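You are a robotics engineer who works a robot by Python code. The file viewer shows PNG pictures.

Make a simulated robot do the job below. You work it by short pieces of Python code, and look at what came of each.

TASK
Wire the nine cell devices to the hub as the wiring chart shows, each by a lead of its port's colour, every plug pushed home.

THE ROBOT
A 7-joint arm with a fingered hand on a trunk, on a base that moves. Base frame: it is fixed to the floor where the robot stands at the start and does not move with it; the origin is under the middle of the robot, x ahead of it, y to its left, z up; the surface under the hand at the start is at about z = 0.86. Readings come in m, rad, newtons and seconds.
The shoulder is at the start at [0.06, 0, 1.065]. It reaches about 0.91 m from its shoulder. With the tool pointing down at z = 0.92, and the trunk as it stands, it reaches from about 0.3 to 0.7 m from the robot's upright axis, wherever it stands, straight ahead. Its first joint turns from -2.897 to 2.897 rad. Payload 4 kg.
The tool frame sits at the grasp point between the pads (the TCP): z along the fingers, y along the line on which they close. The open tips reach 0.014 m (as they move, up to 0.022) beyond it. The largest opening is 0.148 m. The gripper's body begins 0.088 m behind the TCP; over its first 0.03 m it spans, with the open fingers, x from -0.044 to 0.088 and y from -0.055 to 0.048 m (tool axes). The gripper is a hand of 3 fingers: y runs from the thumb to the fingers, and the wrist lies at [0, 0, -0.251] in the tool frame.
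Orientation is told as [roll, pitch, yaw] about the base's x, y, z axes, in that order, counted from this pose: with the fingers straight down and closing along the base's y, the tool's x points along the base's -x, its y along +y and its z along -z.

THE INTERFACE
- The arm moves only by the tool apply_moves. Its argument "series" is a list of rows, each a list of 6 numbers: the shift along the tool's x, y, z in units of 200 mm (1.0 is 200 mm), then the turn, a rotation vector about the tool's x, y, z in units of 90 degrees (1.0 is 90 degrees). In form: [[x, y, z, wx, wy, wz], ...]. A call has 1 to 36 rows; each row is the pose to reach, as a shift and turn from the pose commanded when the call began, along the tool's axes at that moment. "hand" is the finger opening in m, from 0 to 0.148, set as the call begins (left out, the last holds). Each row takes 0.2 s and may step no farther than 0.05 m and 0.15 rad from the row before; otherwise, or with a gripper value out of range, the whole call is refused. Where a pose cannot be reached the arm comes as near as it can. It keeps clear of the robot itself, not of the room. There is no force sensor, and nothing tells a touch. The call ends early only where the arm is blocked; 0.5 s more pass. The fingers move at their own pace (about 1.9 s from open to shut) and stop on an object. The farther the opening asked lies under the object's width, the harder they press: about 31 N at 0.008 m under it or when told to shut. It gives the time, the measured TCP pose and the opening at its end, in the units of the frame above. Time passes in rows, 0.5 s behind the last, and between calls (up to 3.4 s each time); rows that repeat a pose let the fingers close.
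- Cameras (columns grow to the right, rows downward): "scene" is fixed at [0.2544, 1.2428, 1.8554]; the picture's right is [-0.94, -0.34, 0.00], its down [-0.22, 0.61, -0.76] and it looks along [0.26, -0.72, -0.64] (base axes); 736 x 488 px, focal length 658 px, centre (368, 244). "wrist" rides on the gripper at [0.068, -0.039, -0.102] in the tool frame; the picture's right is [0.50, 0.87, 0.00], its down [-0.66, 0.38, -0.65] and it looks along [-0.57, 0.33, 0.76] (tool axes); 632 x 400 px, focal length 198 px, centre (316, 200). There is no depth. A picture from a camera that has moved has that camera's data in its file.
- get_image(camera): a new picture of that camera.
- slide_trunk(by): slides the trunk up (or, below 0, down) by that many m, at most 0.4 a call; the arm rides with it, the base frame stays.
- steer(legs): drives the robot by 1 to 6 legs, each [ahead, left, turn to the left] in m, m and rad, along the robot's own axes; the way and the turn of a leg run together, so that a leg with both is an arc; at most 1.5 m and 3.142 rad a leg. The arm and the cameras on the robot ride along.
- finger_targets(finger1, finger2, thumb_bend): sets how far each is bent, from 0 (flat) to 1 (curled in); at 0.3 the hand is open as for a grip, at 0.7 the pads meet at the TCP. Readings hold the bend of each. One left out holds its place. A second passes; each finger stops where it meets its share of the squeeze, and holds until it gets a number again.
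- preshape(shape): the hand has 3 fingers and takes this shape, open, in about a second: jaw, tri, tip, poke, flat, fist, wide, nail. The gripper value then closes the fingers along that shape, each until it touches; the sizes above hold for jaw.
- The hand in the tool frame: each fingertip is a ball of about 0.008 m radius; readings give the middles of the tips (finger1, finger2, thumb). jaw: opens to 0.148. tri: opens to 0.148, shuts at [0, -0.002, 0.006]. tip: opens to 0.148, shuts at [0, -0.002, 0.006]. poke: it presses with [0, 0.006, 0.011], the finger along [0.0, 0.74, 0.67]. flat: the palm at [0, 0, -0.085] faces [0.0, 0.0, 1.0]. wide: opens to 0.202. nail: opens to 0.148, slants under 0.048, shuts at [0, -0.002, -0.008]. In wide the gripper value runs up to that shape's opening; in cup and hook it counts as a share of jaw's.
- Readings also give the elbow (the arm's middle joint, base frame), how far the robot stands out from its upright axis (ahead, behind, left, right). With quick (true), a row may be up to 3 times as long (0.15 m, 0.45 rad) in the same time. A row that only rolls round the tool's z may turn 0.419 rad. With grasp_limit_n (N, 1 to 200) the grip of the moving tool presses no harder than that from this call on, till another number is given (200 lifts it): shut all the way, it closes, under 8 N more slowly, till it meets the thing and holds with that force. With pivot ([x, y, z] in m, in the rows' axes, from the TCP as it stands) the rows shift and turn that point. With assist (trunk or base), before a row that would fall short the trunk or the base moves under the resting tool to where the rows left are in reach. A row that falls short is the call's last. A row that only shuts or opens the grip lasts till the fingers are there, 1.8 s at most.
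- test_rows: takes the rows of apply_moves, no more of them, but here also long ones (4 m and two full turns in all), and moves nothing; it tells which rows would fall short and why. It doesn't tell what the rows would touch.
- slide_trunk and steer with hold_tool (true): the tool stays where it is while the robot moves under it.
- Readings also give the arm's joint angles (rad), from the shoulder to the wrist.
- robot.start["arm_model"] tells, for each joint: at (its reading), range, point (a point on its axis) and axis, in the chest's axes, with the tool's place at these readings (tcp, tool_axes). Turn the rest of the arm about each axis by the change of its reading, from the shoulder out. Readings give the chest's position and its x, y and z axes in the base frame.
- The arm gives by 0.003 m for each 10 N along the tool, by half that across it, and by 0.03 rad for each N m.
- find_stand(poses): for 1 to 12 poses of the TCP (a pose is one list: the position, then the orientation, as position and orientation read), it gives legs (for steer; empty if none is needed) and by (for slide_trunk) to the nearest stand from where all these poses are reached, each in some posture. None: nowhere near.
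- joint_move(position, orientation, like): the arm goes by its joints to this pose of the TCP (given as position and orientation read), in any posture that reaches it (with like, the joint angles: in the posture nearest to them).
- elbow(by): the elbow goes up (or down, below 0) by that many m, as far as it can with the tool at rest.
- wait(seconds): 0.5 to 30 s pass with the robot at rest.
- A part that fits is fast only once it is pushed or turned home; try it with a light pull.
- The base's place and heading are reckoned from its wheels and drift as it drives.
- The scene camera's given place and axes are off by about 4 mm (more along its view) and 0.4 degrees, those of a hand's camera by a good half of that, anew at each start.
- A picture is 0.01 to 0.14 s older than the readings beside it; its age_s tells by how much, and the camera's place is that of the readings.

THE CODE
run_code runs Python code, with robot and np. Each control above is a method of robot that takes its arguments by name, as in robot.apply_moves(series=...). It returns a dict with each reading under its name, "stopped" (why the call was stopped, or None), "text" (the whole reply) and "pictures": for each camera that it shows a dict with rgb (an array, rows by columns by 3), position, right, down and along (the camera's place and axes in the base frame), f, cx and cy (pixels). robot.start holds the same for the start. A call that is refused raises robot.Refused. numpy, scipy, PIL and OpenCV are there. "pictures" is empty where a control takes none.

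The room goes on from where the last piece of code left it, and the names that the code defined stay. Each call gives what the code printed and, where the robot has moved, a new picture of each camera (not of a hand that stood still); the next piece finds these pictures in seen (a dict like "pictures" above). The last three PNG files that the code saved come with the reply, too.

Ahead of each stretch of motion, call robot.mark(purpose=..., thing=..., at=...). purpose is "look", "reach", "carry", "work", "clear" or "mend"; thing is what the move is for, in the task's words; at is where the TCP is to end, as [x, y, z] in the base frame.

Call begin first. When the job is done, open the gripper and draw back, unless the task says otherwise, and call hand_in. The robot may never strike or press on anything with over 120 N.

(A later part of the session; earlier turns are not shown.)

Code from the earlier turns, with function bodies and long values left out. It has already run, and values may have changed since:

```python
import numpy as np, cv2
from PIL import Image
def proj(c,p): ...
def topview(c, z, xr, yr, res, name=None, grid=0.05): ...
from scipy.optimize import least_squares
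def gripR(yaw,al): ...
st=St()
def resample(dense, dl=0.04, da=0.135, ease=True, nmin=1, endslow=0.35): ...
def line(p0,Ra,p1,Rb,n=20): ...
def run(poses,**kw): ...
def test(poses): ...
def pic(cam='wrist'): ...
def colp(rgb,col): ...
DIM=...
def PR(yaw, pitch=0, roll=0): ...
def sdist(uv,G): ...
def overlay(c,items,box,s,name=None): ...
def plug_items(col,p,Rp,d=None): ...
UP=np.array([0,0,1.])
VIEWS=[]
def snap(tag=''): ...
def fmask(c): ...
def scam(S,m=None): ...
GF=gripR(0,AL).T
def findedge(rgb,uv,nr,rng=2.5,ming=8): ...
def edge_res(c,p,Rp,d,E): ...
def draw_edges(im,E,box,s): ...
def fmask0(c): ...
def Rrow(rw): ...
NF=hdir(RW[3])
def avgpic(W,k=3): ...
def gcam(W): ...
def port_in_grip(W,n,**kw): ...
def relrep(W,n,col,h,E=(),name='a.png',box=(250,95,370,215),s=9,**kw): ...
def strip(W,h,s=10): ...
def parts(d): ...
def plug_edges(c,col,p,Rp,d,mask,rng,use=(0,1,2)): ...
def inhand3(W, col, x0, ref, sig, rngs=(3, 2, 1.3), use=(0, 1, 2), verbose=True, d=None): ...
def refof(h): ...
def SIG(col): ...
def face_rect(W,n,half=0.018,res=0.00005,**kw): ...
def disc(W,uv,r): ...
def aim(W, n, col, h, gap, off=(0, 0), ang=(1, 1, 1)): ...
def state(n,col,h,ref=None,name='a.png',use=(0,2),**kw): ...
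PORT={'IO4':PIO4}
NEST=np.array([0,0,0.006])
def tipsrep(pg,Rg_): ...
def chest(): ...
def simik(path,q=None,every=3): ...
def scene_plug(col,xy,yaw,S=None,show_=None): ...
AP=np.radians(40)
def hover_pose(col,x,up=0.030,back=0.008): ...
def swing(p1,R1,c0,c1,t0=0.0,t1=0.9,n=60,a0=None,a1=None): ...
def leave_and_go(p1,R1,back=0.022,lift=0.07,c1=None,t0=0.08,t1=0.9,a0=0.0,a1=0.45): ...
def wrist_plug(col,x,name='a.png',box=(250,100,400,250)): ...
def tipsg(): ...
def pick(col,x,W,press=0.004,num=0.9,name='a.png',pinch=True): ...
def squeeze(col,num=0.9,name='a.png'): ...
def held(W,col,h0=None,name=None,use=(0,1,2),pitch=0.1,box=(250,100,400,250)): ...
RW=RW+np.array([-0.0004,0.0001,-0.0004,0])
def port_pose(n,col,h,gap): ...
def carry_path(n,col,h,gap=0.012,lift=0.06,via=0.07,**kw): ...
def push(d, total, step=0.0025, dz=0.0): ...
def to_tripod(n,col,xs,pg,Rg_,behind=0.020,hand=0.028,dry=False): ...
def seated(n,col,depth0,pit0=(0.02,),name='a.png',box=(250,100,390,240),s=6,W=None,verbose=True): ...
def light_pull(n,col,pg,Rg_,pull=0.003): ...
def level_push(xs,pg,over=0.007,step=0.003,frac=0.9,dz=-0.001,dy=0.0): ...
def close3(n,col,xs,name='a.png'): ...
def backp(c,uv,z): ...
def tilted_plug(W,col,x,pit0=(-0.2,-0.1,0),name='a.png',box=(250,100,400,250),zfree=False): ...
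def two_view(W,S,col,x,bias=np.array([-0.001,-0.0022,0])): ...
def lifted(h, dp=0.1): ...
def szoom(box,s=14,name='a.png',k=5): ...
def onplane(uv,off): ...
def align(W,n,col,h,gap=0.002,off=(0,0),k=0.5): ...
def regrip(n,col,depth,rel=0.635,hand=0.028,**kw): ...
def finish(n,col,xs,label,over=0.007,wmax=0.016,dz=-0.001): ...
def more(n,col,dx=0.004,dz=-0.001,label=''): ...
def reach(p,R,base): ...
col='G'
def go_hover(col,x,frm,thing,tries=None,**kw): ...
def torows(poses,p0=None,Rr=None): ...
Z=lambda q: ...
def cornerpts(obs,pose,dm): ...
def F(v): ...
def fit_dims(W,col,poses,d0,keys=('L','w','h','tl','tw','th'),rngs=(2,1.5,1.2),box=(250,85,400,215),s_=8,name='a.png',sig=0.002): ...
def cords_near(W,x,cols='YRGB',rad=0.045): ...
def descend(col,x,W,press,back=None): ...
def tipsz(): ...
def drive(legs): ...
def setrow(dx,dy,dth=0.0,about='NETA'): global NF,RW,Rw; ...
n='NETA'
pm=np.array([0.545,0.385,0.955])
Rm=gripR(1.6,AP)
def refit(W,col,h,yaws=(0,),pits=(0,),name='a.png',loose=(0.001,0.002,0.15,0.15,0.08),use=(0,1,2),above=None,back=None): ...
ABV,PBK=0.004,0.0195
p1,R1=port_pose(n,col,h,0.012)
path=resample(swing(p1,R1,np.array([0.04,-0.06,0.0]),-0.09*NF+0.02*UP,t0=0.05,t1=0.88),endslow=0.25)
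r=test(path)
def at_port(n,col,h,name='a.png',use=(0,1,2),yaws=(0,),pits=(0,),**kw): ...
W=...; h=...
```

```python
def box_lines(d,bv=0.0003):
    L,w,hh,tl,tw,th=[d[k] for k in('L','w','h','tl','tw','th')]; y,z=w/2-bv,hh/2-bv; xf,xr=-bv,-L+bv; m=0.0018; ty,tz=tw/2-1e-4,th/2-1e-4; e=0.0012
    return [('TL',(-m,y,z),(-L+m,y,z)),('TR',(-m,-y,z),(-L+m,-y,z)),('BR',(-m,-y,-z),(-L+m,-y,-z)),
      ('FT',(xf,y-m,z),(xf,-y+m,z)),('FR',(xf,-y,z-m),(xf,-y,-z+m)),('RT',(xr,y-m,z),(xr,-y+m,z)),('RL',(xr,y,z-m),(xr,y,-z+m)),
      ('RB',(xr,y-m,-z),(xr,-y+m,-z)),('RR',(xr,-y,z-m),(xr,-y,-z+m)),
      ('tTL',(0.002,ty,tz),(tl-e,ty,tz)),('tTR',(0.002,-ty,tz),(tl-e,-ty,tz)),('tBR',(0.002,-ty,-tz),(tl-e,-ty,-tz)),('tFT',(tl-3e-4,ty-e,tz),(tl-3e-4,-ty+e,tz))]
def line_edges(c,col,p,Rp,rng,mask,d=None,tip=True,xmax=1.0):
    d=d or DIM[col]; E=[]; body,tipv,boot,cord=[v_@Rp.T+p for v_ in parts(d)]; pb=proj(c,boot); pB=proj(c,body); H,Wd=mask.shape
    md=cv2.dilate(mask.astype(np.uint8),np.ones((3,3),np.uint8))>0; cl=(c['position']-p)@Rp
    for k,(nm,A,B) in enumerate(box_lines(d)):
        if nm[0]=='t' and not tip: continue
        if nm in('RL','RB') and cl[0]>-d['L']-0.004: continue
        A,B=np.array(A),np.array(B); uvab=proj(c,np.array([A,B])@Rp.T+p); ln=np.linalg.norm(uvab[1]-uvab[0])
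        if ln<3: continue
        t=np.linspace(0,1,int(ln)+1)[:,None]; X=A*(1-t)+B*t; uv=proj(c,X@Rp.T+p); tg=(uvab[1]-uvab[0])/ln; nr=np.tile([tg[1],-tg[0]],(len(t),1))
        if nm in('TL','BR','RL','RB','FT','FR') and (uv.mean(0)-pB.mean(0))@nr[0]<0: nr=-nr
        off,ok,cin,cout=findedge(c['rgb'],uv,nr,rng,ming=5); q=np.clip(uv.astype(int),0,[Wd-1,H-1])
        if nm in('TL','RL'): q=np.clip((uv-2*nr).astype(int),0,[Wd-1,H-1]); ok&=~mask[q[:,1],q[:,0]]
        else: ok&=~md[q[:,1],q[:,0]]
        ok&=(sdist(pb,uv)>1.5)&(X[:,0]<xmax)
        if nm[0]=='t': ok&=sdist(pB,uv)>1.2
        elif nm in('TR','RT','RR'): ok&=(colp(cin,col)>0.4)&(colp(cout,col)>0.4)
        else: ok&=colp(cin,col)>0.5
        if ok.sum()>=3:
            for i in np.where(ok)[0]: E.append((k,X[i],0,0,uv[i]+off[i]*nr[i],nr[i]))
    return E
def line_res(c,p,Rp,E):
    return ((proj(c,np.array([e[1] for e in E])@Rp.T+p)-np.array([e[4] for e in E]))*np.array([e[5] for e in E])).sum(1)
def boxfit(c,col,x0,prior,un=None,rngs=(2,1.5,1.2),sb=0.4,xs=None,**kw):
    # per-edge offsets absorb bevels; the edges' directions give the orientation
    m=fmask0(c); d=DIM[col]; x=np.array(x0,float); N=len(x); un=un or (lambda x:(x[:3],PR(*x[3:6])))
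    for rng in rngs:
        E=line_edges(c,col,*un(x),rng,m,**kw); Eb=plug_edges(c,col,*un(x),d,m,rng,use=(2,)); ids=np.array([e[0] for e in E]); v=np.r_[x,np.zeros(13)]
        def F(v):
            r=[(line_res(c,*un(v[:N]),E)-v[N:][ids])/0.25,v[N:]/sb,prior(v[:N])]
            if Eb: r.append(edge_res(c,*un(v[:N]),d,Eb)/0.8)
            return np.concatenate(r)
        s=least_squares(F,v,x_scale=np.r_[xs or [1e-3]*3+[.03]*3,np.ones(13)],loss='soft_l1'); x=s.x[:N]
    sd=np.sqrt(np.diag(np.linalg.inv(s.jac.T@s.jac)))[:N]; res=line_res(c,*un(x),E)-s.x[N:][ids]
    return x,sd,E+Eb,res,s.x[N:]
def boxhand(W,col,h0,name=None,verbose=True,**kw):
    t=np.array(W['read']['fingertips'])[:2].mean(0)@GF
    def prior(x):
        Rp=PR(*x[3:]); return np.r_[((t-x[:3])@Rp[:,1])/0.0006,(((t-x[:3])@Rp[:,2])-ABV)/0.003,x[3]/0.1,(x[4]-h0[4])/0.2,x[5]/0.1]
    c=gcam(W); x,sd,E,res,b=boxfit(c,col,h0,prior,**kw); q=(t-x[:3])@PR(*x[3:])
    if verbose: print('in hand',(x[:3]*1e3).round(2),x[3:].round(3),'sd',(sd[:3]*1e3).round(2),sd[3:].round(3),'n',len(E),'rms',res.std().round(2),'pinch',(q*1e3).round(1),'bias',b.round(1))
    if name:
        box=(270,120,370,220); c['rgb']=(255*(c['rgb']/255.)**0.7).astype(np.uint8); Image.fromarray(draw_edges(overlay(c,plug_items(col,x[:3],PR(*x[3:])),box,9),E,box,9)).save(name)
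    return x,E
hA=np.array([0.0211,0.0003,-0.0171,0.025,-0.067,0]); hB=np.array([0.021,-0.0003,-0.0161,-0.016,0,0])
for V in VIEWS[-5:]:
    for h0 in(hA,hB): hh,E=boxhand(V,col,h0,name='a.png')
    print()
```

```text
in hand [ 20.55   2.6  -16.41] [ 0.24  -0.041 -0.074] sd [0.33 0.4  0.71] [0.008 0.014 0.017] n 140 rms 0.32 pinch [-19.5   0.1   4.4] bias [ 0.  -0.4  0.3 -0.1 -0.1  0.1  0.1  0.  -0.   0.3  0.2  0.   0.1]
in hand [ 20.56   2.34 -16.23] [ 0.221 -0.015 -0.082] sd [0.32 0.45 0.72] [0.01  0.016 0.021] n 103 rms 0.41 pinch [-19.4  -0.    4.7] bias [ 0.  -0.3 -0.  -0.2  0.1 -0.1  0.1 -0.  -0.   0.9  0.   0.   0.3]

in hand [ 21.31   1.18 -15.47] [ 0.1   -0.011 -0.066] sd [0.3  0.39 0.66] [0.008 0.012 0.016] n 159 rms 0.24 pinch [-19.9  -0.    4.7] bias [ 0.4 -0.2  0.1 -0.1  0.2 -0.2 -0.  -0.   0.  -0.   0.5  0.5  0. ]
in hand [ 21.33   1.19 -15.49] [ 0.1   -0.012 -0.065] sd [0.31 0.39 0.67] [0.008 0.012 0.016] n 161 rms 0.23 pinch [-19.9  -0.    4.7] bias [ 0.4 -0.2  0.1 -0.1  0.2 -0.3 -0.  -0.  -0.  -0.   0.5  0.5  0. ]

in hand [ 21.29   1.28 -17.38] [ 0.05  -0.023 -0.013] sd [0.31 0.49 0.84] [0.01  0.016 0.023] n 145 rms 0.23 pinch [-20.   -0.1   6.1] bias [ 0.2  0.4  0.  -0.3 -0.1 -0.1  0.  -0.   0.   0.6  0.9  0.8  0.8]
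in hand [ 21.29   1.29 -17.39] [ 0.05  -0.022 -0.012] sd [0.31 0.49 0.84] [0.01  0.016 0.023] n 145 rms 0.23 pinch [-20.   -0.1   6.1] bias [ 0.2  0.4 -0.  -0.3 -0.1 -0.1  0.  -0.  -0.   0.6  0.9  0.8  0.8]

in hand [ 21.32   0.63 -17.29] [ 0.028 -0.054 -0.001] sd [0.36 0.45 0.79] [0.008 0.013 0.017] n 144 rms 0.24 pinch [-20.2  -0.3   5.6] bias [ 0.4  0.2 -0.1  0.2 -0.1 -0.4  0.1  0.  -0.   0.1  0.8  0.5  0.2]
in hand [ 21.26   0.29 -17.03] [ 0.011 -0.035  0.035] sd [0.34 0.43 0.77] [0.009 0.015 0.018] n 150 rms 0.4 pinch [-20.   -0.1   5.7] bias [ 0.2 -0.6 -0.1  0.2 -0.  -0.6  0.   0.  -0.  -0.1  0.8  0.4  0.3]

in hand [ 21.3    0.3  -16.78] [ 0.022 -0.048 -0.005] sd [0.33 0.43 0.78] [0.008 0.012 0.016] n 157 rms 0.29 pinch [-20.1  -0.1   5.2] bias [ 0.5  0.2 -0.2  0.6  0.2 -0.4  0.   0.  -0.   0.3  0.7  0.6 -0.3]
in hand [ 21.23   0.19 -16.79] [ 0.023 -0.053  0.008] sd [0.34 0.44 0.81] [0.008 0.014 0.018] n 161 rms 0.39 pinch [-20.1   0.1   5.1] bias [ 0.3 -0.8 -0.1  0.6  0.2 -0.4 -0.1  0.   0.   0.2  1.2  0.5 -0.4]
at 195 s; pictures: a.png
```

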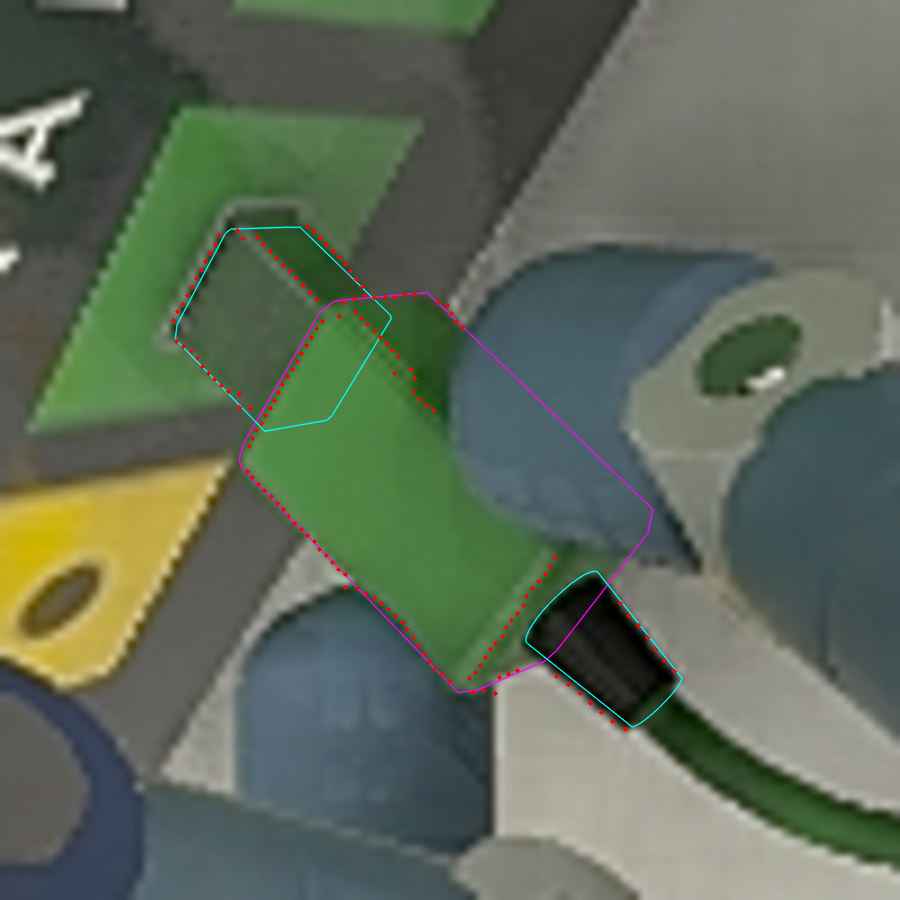

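```python
def at_port(n,col,h,name='a.png',use=(0,1,2),yaws=(0,),pits=(0,),W=None,**kw):
    W=W or avgpic(snap(),2)
    if DIM[col]['kind']=='box':
        h2=h
        if len(yaws)*len(pits)>1: h2,E=refit(W,col,h,yaws,pits,name=None,use=use)
        h2,E=boxhand(W,col,h2)
    elif len(pits)>1: h2,E=refit(W,col,h,yaws,pits,name=None,use=use)
    else: h2,E=held(W,col,h,use=use,pitch=h[4])
    d,a,xp=relrep(W,n,col,h2,E,name=name,box=(250,90,380,220),s=7,**kw)
    return W,h2,d,a,xp
W,h,d,a,xp=at_port(n,col,hA,W=W)
```

```text
in hand [ 21.3    0.3  -16.78] [ 0.022 -0.048 -0.005] sd [0.33 0.43 0.78] [0.008 0.012 0.016] n 157 rms 0.29 pinch [-20.1  -0.1   5.2] bias [ 0.5  0.2 -0.2  0.6  0.2 -0.4  0.   0.  -0.   0.3  0.7  0.6 -0.3]
port NETA [0.8402 0.2691 0.9009] rot [-0.0011  0.0022 -0.0002] sq 0.03014 sd [0.08 0.04 0.14 1.93 2.24 1.28 0.06] n {'IO1': 0, 'IO2': 22, 'NETA': 30, 'NETB': 35, 'USB': 26, 'DC1': 0} rms px 0.15
tip vs hole mm (in,left,up) [-0.99 -0.17  1.07] body front [-12.99  -0.12   0.79] yaw,pitch,roll [-0.004  0.024 -0.002]
at 195 s; pictures: a.png
```

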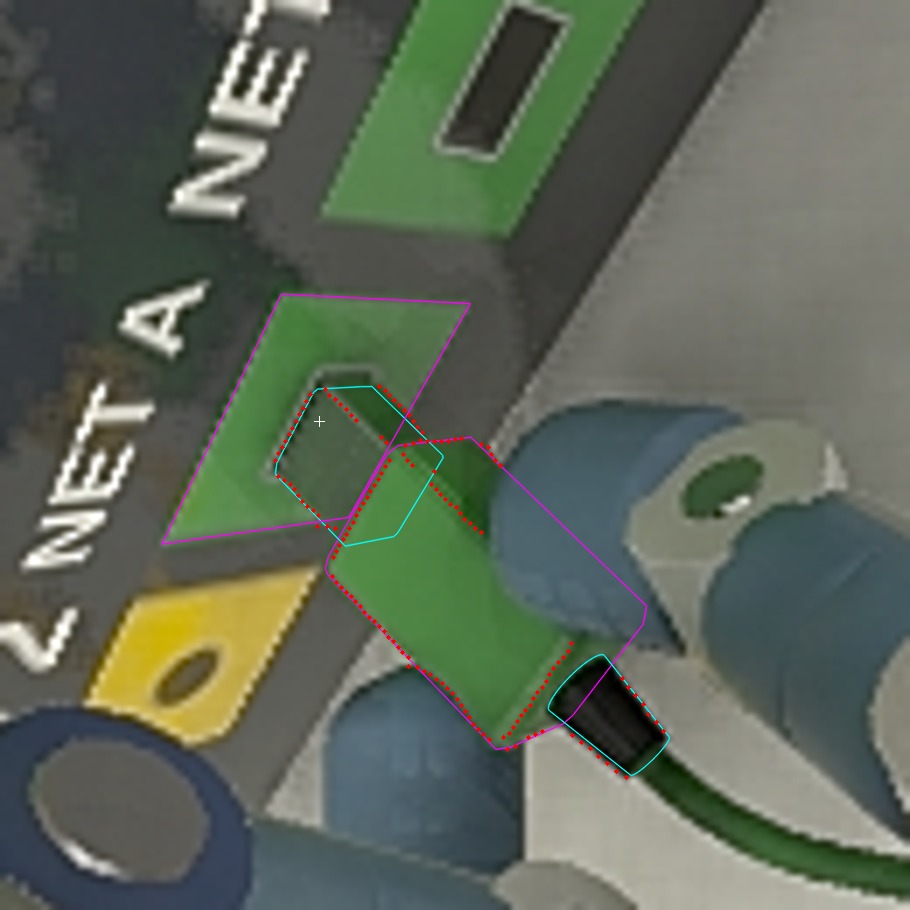

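```python
def push(d,total,step=0.0025,dz=0.0):
    n_=int(np.ceil(total/step)); first=min(max(-d[0]-0.001,0.0002),total/n_)
    xs_=np.r_[first,np.linspace(first,total,n_+1)[1:]]
    return run([(st.p+Rrow(RW)@np.array([x,-d[1],-d[2]+dz*x/total]),st.R) for x in xs_])
def state(n,col,h,ref=None,name='a.png',use=(0,2),**kw):
    W=pic('wrist'); W['read']=st.last; W['cmd']=(st.p.copy(),st.R.copy()); avgpic(W,2); VIEWS.append(W)
    if DIM[col]['kind']=='box':
        h2,E=inhand3(W,col,h,refof(h),np.array([0.0007,0.001,0.04,0.06,0.04]),use=use,verbose=False); h2,E=boxhand(W,col,h2,xmax=0.005)
    else: h2,E=inhand3(W,col,h,refof(h) if ref is None else ref,SIG(col)*np.array([1,1.5,1,1.5,1]),use=use)
    pg,Rg_,x,og=port_in_grip(W,n,verbose=False)
    hand=-Rg_.T@pg; cmd=Rrow(RW).T@(st.p-PORT[n]); print('hand vs port',(hand*1e3).round(2),'minus command',((hand-cmd)*1e3).round(2),'tips',(np.array(st.last['fingertips'][:2])@GF*1e3).round(1).tolist(),st.last['bend'])
    d,a,xp=relrep(W,n,col,h2,E,name=name,verbose=False,box=(250,90,380,220),s=7)
    return W,h2,d,a
push(d*[1,0.9,0.9],-d[0]+0.0045); W,h2,d2,a2=state(n,col,h+[-0.001,0,0,0,0,0])
```

```text
t 196.1 rows 4 err mm [1.1 1.1 1.8] rad [-0.001 -0.004 -0.   ] q [0.499, 0.862, 0.845, 1.676, 1.452, -0.555, 1.398] 
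in hand [ 20.09   0.34 -18.55] [-0.003 -0.09  -0.012] sd [0.29 0.48 0.87] [0.009 0.014 0.018] n 122 rms 0.24 pinch [-19.5  -0.4   5.6] bias [ 0.3 -0.2  0.1  0.3  0.1 -0.4  0.1  0.   0.   0.2  0.7  0.   0. ]
hand vs port [-30.37   1.27  16.34] minus command [0.16 1.46 1.41] tips [[0.6, -13.0, -10.5], [1.7, 13.1, -12.0]] [0.65, 0.64, 1.0]
tip vs hole mm (in,left,up) [ 3.    0.87 -0.93] body front [-8.99  1.19 -0.72] yaw,pitch,roll [-0.027 -0.018 -0.007]
at 196 s; pictures: scene, wrist, a.png
```

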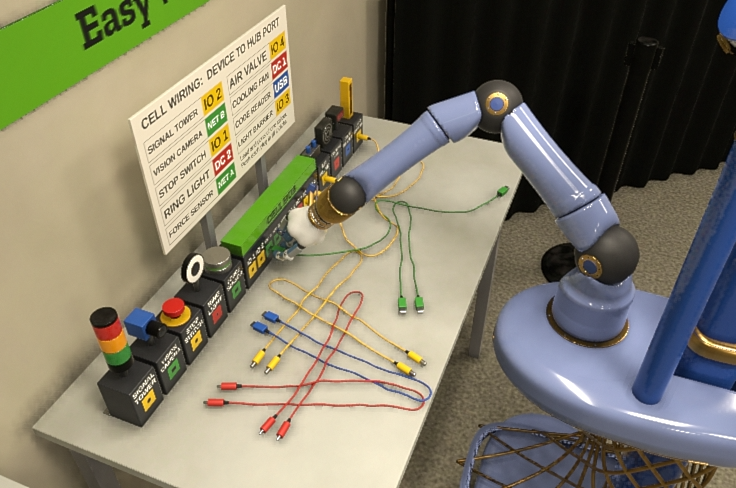

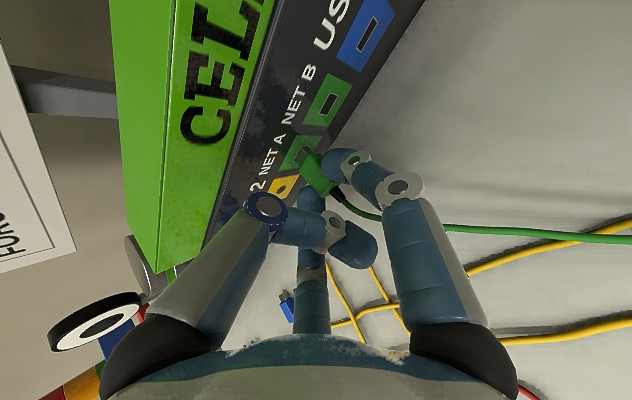

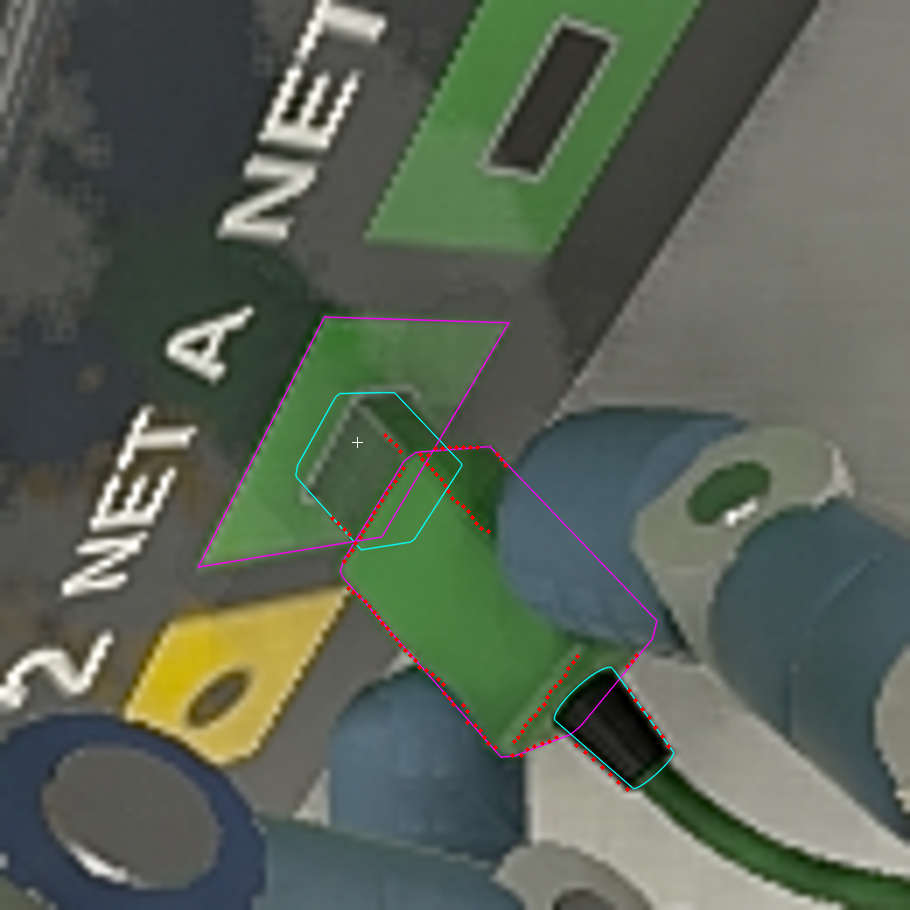

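```python
run([(st.p+Rrow(RW)@np.array([0.0013,-0.0005,-0.0005]),st.R)]); W,h3,d3,a3=state(n,col,h2)
```

```text
t 196.7 rows 1 err mm [-0.7  1.2  2.6] rad [-0.001 -0.004 -0.   ] q [0.501, 0.862, 0.845, 1.676, 1.456, -0.553, 1.395] 
in hand [ 19.97   0.84 -18.6 ] [ 0.017 -0.075 -0.031] sd [0.38 0.56 1.03] [0.009 0.015 0.021] n 120 rms 0.28 pinch [-19.3  -0.7   5.9] bias [ 0.3 -0.5  0.   0.3  0.1 -0.6  0.   0.   0.   0.4  0.9  0.   0. ]
hand vs port [-29.95   0.43  16.66] minus command [-0.73  1.12  2.23] tips [[0.6, -13.0, -10.5], [1.7, 13.1, -12.0]] [0.65, 0.64, 1.0]
tip vs hole mm (in,left,up) [ 3.31  0.79 -0.51] body front [-8.69  0.87 -0.46] yaw,pitch,roll [-0.007 -0.004 -0.027]
at 197 s; pictures: scene, wrist, a.png
```

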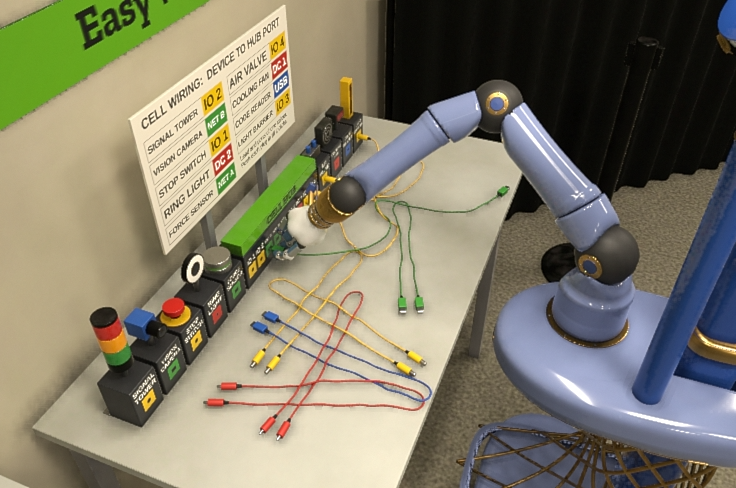

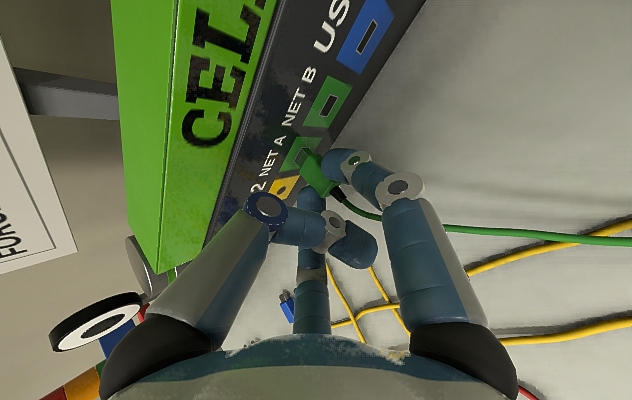

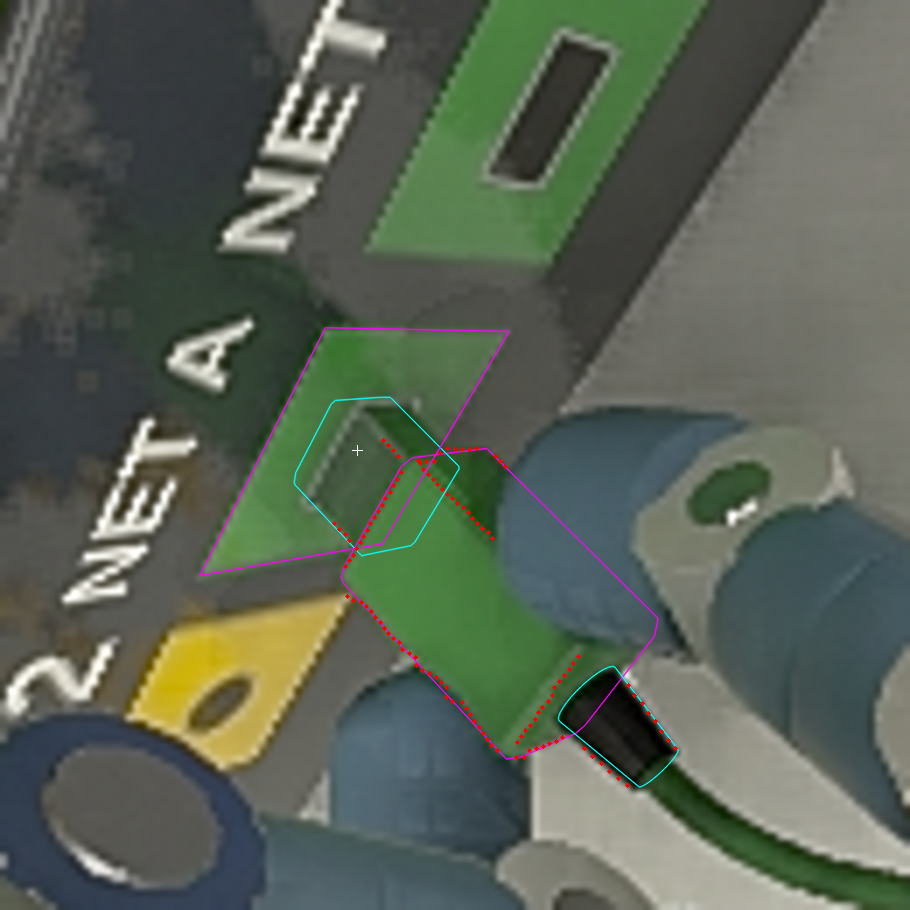

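```python
run([(st.p+Rrow(RW)@np.array([0.002,0,-0.0005]),st.R)]); W,h3,d3,a3=state(n,col,h3)
```

```text
t 197.4 rows 1 err mm [-0.6  1.   1.6] rad [-0.    -0.001 -0.   ] q [0.496, 0.867, 0.843, 1.663, 1.461, -0.553, 1.384] 
in hand [ 19.86   0.52 -18.1 ] [ 0.016 -0.075 -0.015] sd [0.32 0.47 0.88] [0.009 0.015 0.02 ] n 120 rms 0.28 pinch [-19.1  -0.2   5.4] bias [ 0.3 -0.2  0.   0.5 -0.1 -0.3  0.1  0.   0.   0.2  0.6  0.   0. ]
hand vs port [-27.53   0.67  16.06] minus command [-0.3   1.36  2.13] tips [[0.6, -13.0, -10.5], [1.7, 13.1, -12.0]] [0.65, 0.64, 1.0]
tip vs hole mm (in,left,up) [ 5.57  0.7  -0.62] body front [-6.43  0.79 -0.58] yaw,pitch,roll [-0.008 -0.004 -0.01 ]
at 197 s; pictures: scene, wrist, a.png
```

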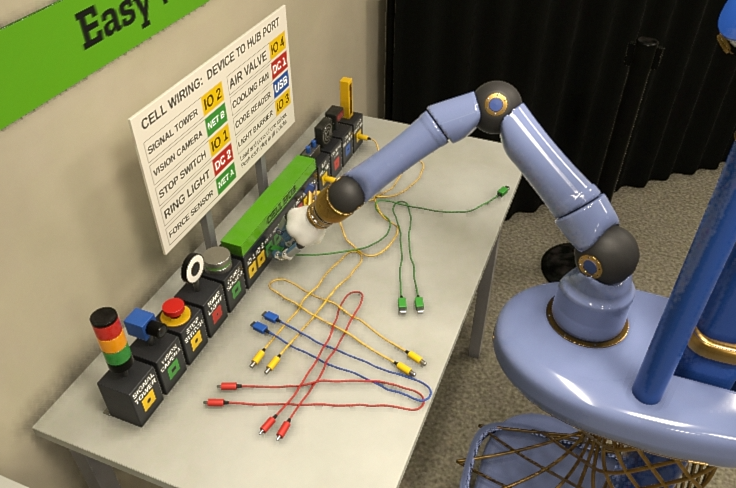

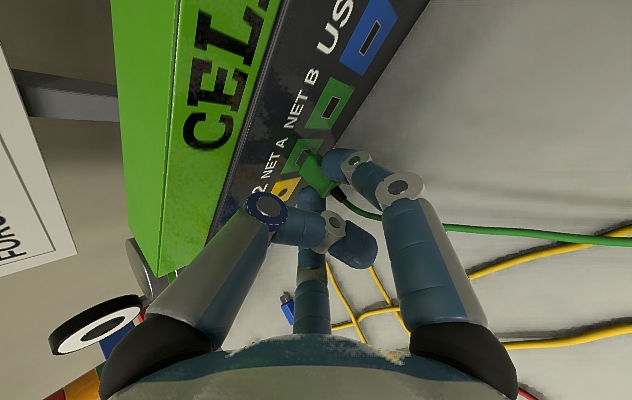

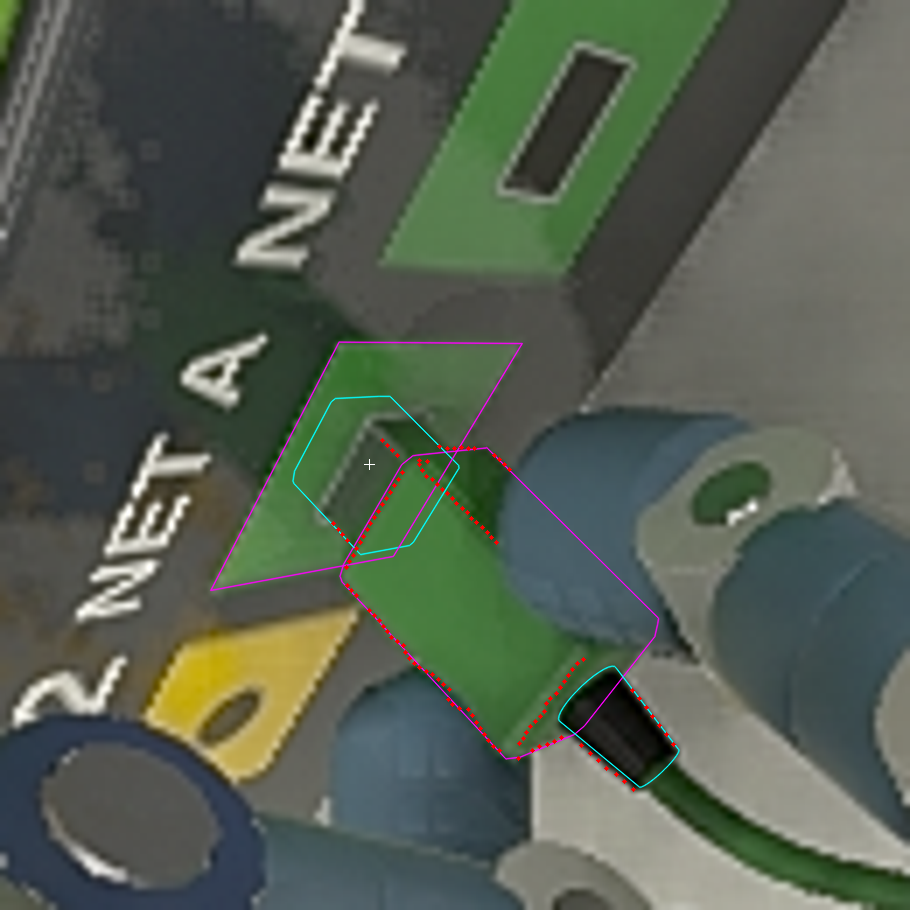

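```python
ok,xs,pg,Rg_=regrip(n,col,d3[0]-DIM[col]['tl'],rel=0.622,hand=0.031); print(ok)
```

```text
NETA body front to plate mm -6.59 yaw,pitch [-0.038  0.042] n 81 score 60.4 | hand vs port [-25.75   0.19  15.38] minus command [1.5 0.9 1.5]
every row is in reach
fingertips at the last pose, as now bent (base frame): [[0.825, 0.251, 0.889], [0.826, 0.29, 0.889], [0.777, 0.273, 0.886]]
t 201.0 rows 10 err mm [0.2 0.2 0.9] rad [ 0.002 -0.001 -0.001] q [0.634, 1.133, 0.922, 1.958, 0.188, -1.023, 2.246] 
NETA body front to plate mm -4.87 yaw,pitch [-0.017  0.031] n 66 score 36.2 | hand vs port [-33.01   0.93   0.74] minus command [0.8 0.8 1.6]
tips vs port [[-30.6, -18.8, -12.6], [-31.6, 21.0, -12.4], [-20.4, 0.2, 21.5]] [0.62, 0.62, 0.61] 0.0312
True
at 201 s; pictures: scene, wrist, a.png, b.png
```

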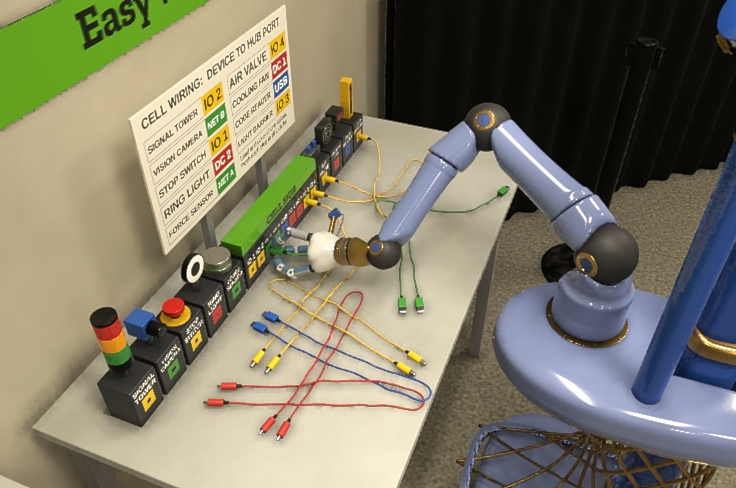

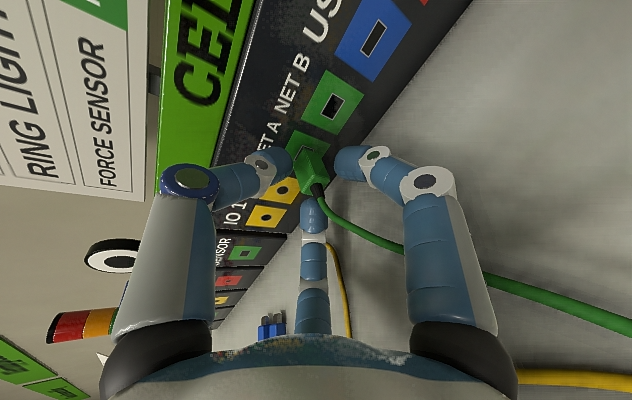

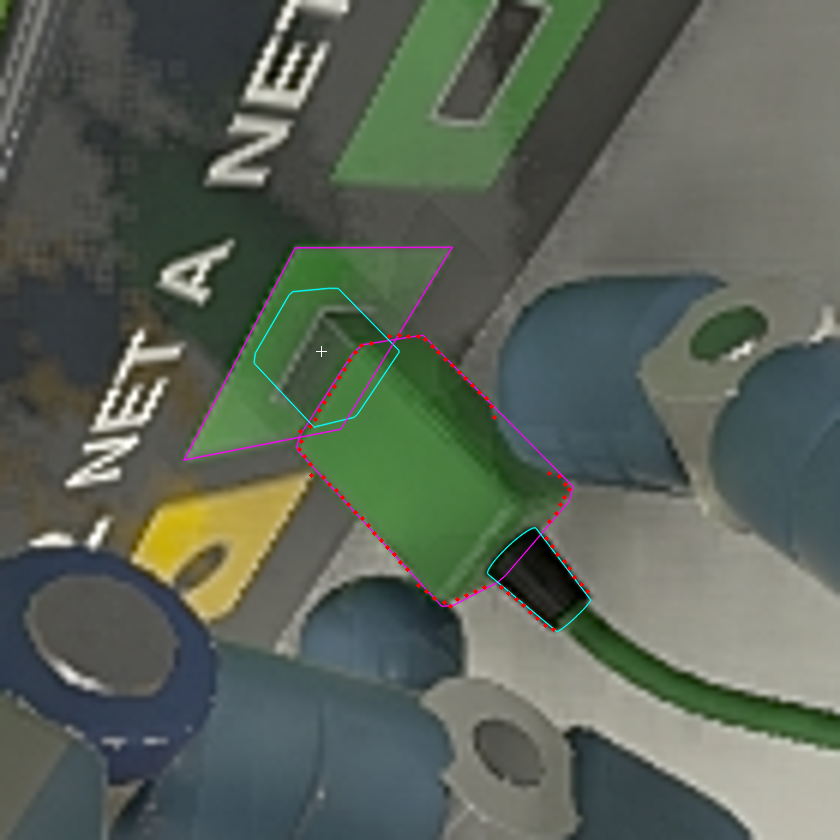

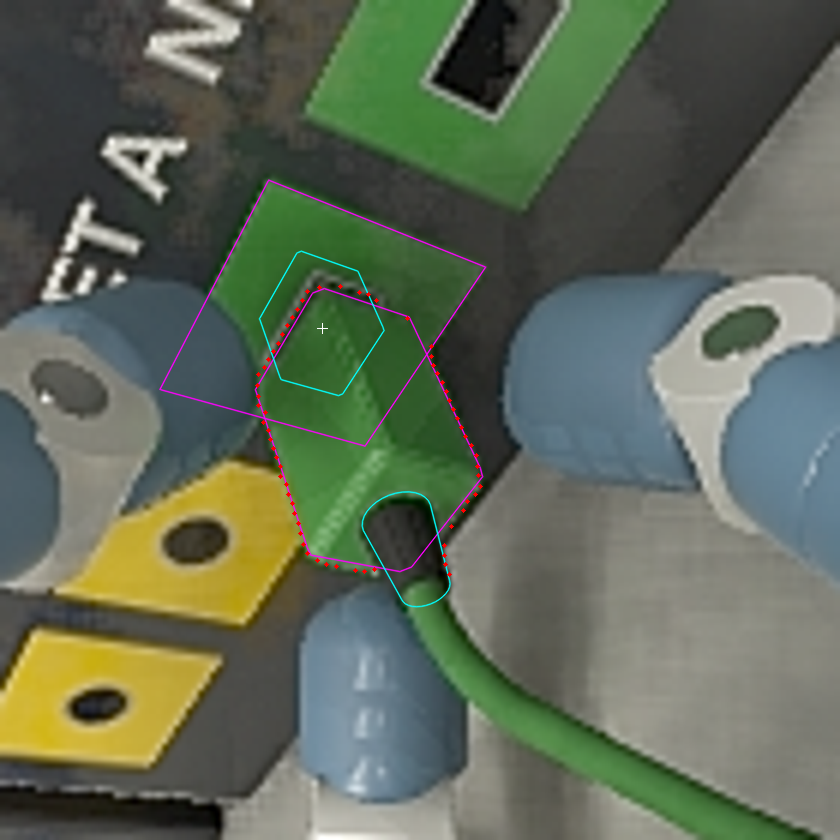

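```python
def view():
    W=pic('wrist'); W['read']=st.last; W['cmd']=(st.p.copy(),st.R.copy()); avgpic(W,2); VIEWS.append(W); return W
def rear_shift(W0,W1,col,pose):
    # how far the plug's rear end and boot have moved in the picture, in mm along the plug
    c=gcam(W0); p,Rp=pose; d=DIM[col]; ctr=p+Rp[:,0]*(-d['L']-0.003); uv=proj(c,ctr[None])[0]; du=proj(c,(ctr+0.001*Rp[:,0])[None])[0]-uv
    g=lambda W:cv2.GaussianBlur(W['rgb'].astype(np.float32),(0,0),0.7)
    A,B=g(W0),g(W1); yy,xx=np.mgrid[-11:12,-11:12]; X=(xx+uv[0]-0.5).astype(np.float32); Y=(yy+uv[1]-0.5).astype(np.float32)
    hull=proj(c,np.vstack(parts(d)[:1]+parts(d)[2:3])@Rp.T+p); m=(sdist(hull,np.c_[X.ravel()+.5,Y.ravel()+.5]).reshape(X.shape)<0.5)&~(cv2.remap(fmask(dict(rgb=W0['rgb'])).astype(np.float32),X,Y,cv2.INTER_LINEAR)>0.1)
    a=cv2.remap(A,X,Y,cv2.INTER_CUBIC)[m]; best=[]
    for dx in np.arange(-6,6.01,0.25):
        for dy in np.arange(-6,9.01,0.25):
            b=cv2.remap(B,X+np.float32(dx),Y+np.float32(dy),cv2.INTER_LINEAR)[m]; best.append((np.corrcoef(a.ravel(),b.ravel())[0,1],dx,dy))
    cc,dx,dy=max(best); s_=np.array([dx,dy]); al=s_@du/(du@du); cr=(s_[0]*du[1]-s_[1]*du[0])/np.linalg.norm(du)
    return al*1e-3,cr,cc
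def finish(n,col,depth,ang,label,over=0.007,wmax=0.02,dz=-0.001):
    global TRK
    robot.mark(purpose='work',thing='push the plug home in %s'%label,at=(st.p+NF*(0.001-depth)).tolist())
    run([(st.p,st.R)],hand=0.0); W0=view(); pg,Rg_,_,_=port_in_grip(W0,n,verbose=False); tipsrep(pg,Rg_)
    TRK=dict(W=W0,hand=-Rg_.T@pg,depth=depth,pose=(pg+Rg_@np.array([depth,0,0]),Rg_@PR(*ang)))
    if st.last['width']>wmax: print('grip too wide'); return False
    level_push(np.array([depth,ang[0],ang[1]]),pg,over=over,dz=dz,frac=0.9 if max(abs(np.array(ang)))>0.06 else 0)
    return check_pull(n,col,label)
def track(n,col,name='b.png'):
    W=view(); xs,W,(pg,Rg_)=seated(n,col,[-0.005,-0.0025,0],[0.02],name=name,W=W); tipsrep(pg,Rg_)
    sl,cr,cc=rear_shift(TRK['W'],W,col,TRK['pose']); dep=TRK['depth']+(-Rg_.T@pg-TRK['hand'])[0]+sl
    print('tracked: body front to plate mm',round(dep*1e3,2),'| hand went',round((-Rg_.T@pg-TRK['hand'])[0]*1e3,2),'plug in hand',round(sl*1e3,2),'across px',round(cr,1),'corr',round(cc,3))
    return dep,xs,pg,Rg_
def check_pull(n,col,label):
    dep,xs,pg,Rg_=track(n,col)
    if max(dep,xs[0])<-0.0010 or min(dep,xs[0])<-0.002: print('not surely home'); return False
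    robot.mark(purpose='work',thing='light pull on the plug in %s'%label,at=(st.p-NF*0.008).tolist())
    lagv=-Rg_.T@pg-Rrow(RW).T@(st.p-PORT[n]); v_=np.array([lagv[0]-0.003,0.6*lagv[1],0.6*lagv[2]])
    run([(st.p+Rrow(RW)@(v_*t),st.R) for t in(0.55,1)])
    dep2,xs2,pg,Rg_=track(n,col,'a.png')
    return dep2>dep-0.001
ok=finish(n,col,-0.0065,(0,0.03),'hub port NET A'); print(ok)
```

```text
t 202.5 rows 1 err mm [ 1.1 -1.2  0.4] rad [ 0.002 -0.004 -0.002] q [0.632, 1.133, 0.922, 1.957, 0.188, -1.023, 2.246] 
tips vs port [[-28.4, -12.7, -5.6], [-29.0, 13.6, -5.1], [-24.2, 1.7, 10.2]] [0.67, 0.67, 0.66] 0.0149
t 204.2 rows 6 err mm [-6.   0.5  5.2] rad [ 0.002 -0.003 -0.001] q [0.62, 1.138, 0.92, 1.92, 0.201, -0.998, 2.236] 
NETA body front to plate mm -6.89 yaw,pitch [0.008 0.04 ] n 38 score 25.8 | hand vs port [-24.6    1.4    3.45] minus command [-4.3  1.2  5.3]
tips vs port [[-21.6, -11.6, -0.6], [-21.8, 14.6, -2.0], [-23.4, 1.2, 8.1]] [0.68, 0.68, 0.67] 0.0161
tracked: body front to plate mm -7.45 | hand went 7.29 plug in hand -8.24 across px -2.2 corr 0.345
not surely home
False
at 204 s; pictures: scene, wrist, b.png
```

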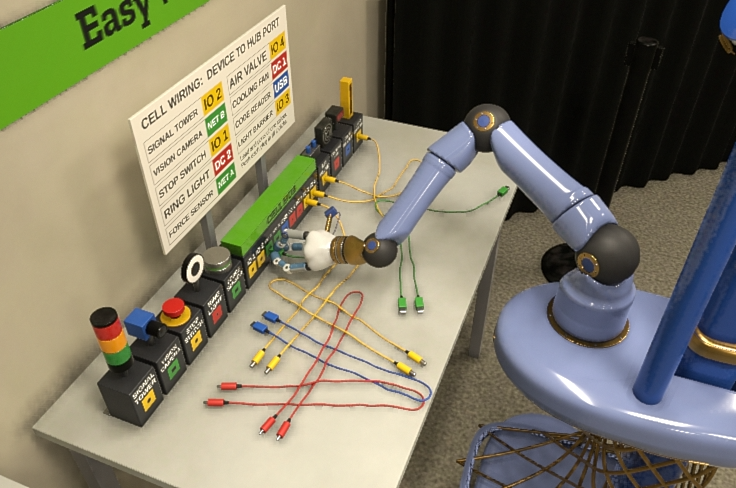

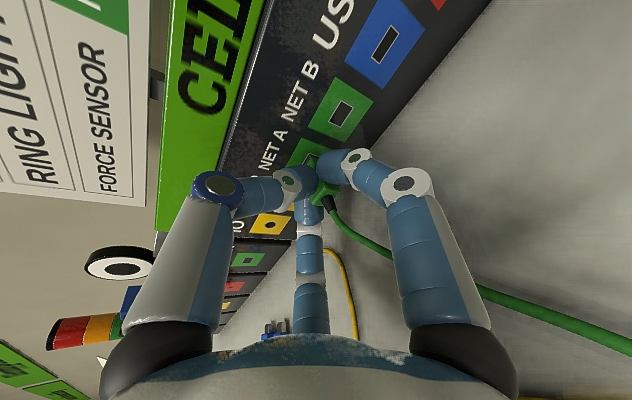

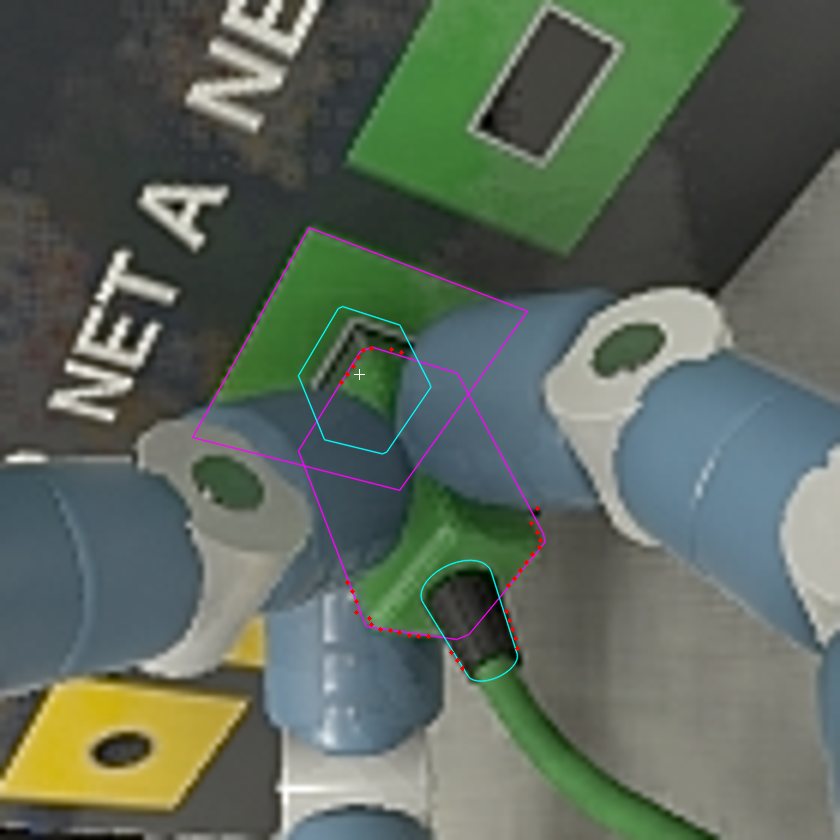

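```python
W=VIEWS[-1]; pg,Rg_,_,_=port_in_grip(W,n,verbose=False); hand=-Rg_.T@pg; cmd=Rrow(RW).T@(st.p-PORT[n]); print(hand,cmd)
tgt=PORT[n]+Rrow(RW)@np.array([-0.0335,-0.0003,-0.0045]); cur=PORT[n]+Rrow(RW)@(hand-[0.001,0.001,0.0012])
robot.mark(purpose='mend',thing='grip the green plug in NET A anew',at=tgt.tolist())
run([(cur,st.R),(cur-0.002*NF,st.R),(0.5*(cur+tgt),st.R),(tgt,st.R)],hand=0.036)
xs,W,(pg,Rg_)=seated(n,col,[-0.0065],[0.03],name='a.png'); tipsrep(pg,Rg_)
run([(st.p,st.R)],hand=0.0); xs,W0,(pg,Rg_)=seated(n,col,[-0.0065],[0.03],name='b.png'); tipsrep(pg,Rg_)
```

```text
[-0.02460363  0.00140166  0.00344708] [-0.02032737  0.00015482 -0.00188224]
t 205.4 rows 4 err mm [1.4 0.8 0.1] rad [ 0.003 -0.001 -0.001] q [0.63, 1.145, 0.918, 1.95, 0.18, -1.023, 2.246] 
NETA body front to plate mm -6.36 yaw,pitch [-0.018  0.045] n 68 score 57.4 | hand vs port [-31.33   0.81  -3.32] minus command [2.2 1.1 1.2]
tips vs port [[-29.7, -22.4, -17.2], [-29.7, 23.9, -16.2], [-16.7, 0.8, 23.4]] [0.6, 0.61, 0.59] 0.0393
t 207.1 rows 1 err mm [2.8 0.1 2.1] rad [-0.002 -0.009 -0.001] q [0.63, 1.147, 0.916, 1.946, 0.173, -1.028, 2.246] 
NETA body front to plate mm -3.9 yaw,pitch [-0.006  0.015] n 29 score 15.3 | hand vs port [-30.26  -0.43  -1.87] minus command [ 3.2 -0.1  2.6]
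tips vs port [[-27.6, -10.4, -9.2], [-31.9, -0.2, -11.1], [-21.1, -0.8, 11.5]] [0.69, 0.72, 0.65] 0.0152
at 207 s; pictures: scene, wrist, a.png, b.png
```

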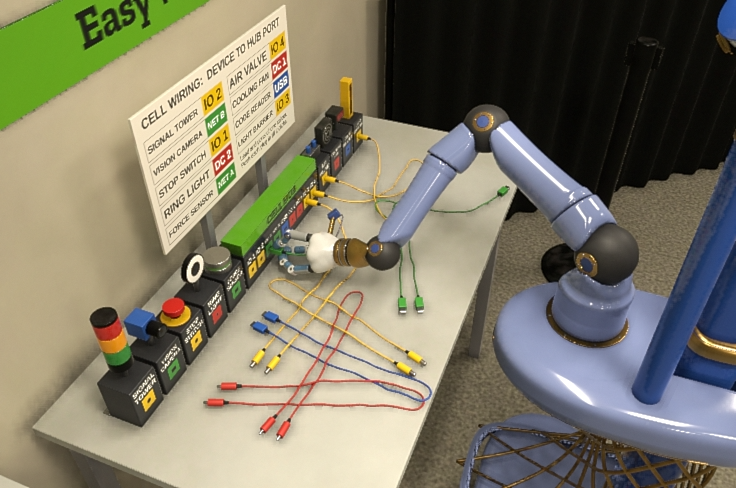

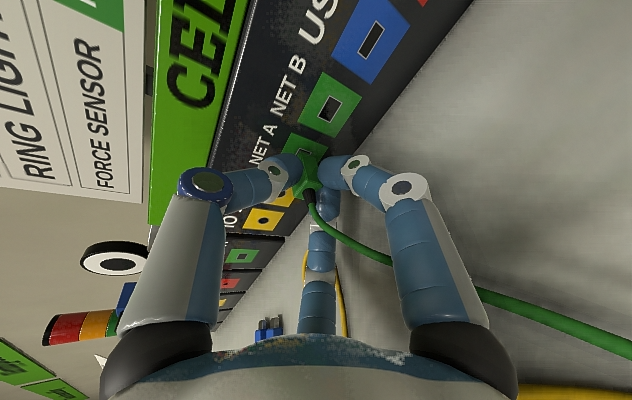

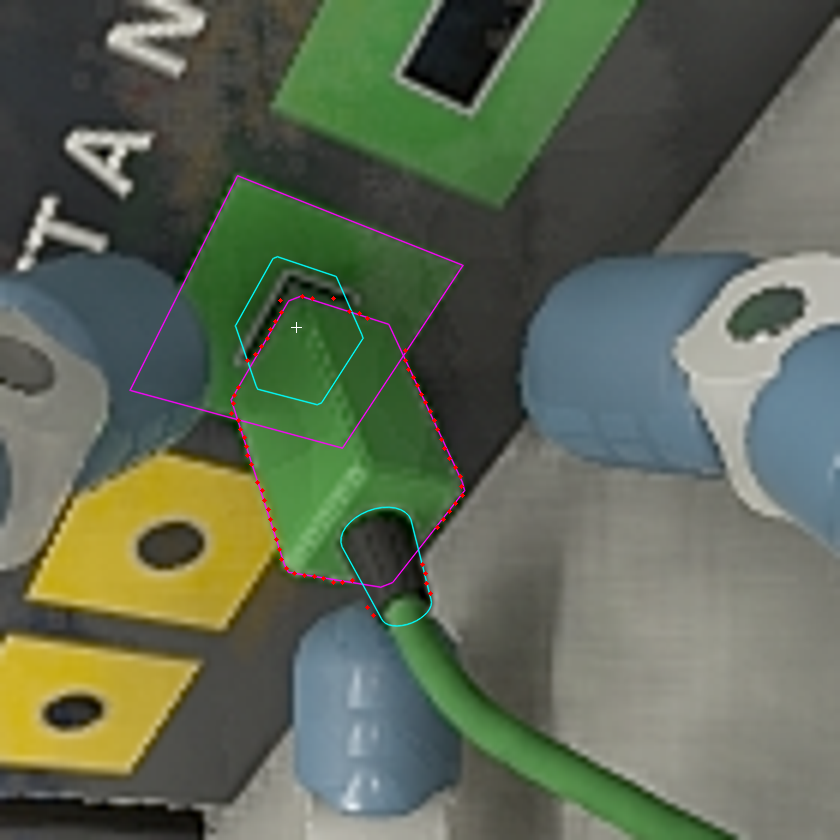

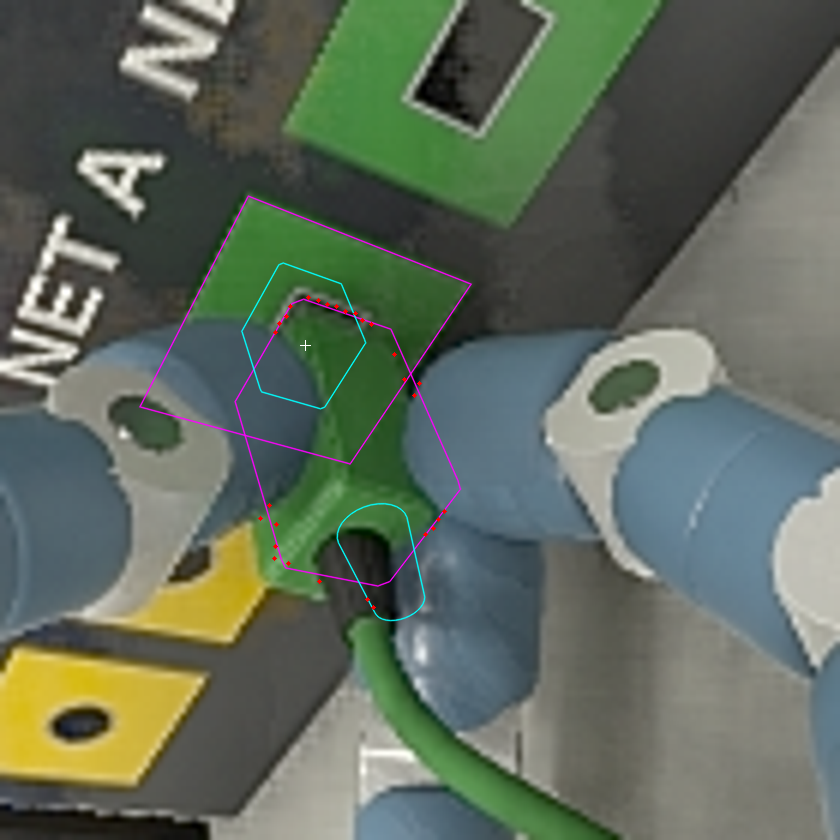

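```python
A4=np.radians(75)
def boot_pose(n,col,depth,pit=0.03,behind=0.0098):
    R4=gripR(RW[3],A4); nest=PORT[n]+Rrow(RW)@(PR(0,pit)@np.array([depth-DIM[col]['L']-behind,0,0]))
    return nest-R4@NEST,R4
p4,R4=boot_pose(n,col,-0.0064); p4=p4-Rrow(RW)@np.array([0.0008,0.0008,0.0008])
robot.mark(purpose='mend',thing='set the fingertips behind the green plug in NET A',at=p4.tolist())
p0=st.p+Rrow(RW)@np.array([0.001,0,0.001])
run([(p0,st.R),(p0,st.R),(p0+0.001*UP-0.002*NF,st.R)]+resample(line(p0,st.R,p4,R4),dl=0.008,ease=False),hand=0.03)
xs,W,(pg,Rg_)=seated(n,col,[-0.008,-0.0065,-0.005],[0.03],name='a.png'); tipsrep(pg,Rg_)
```

```text
t 208.7 rows 6 err mm [1.8 1.2 0.2] rad [ 0.006 -0.006  0.001] q [0.654, 1.161, 0.916, 2.019, 0.098, -1.119, 2.283] 
NETA body front to plate mm -4.08 yaw,pitch [-0.032 -0.02 ] n 50 score 23.7 | hand vs port [-48.46   0.83   0.21] minus command [1.7 1.6 0.8]
tips vs port [[-45.8, -18.6, -12.9], [-45.5, 20.8, -12.9], [-36.9, 0.3, 21.2]] [0.62, 0.62, 0.62] 0.0303
at 209 s; pictures: scene, wrist, a.png
```

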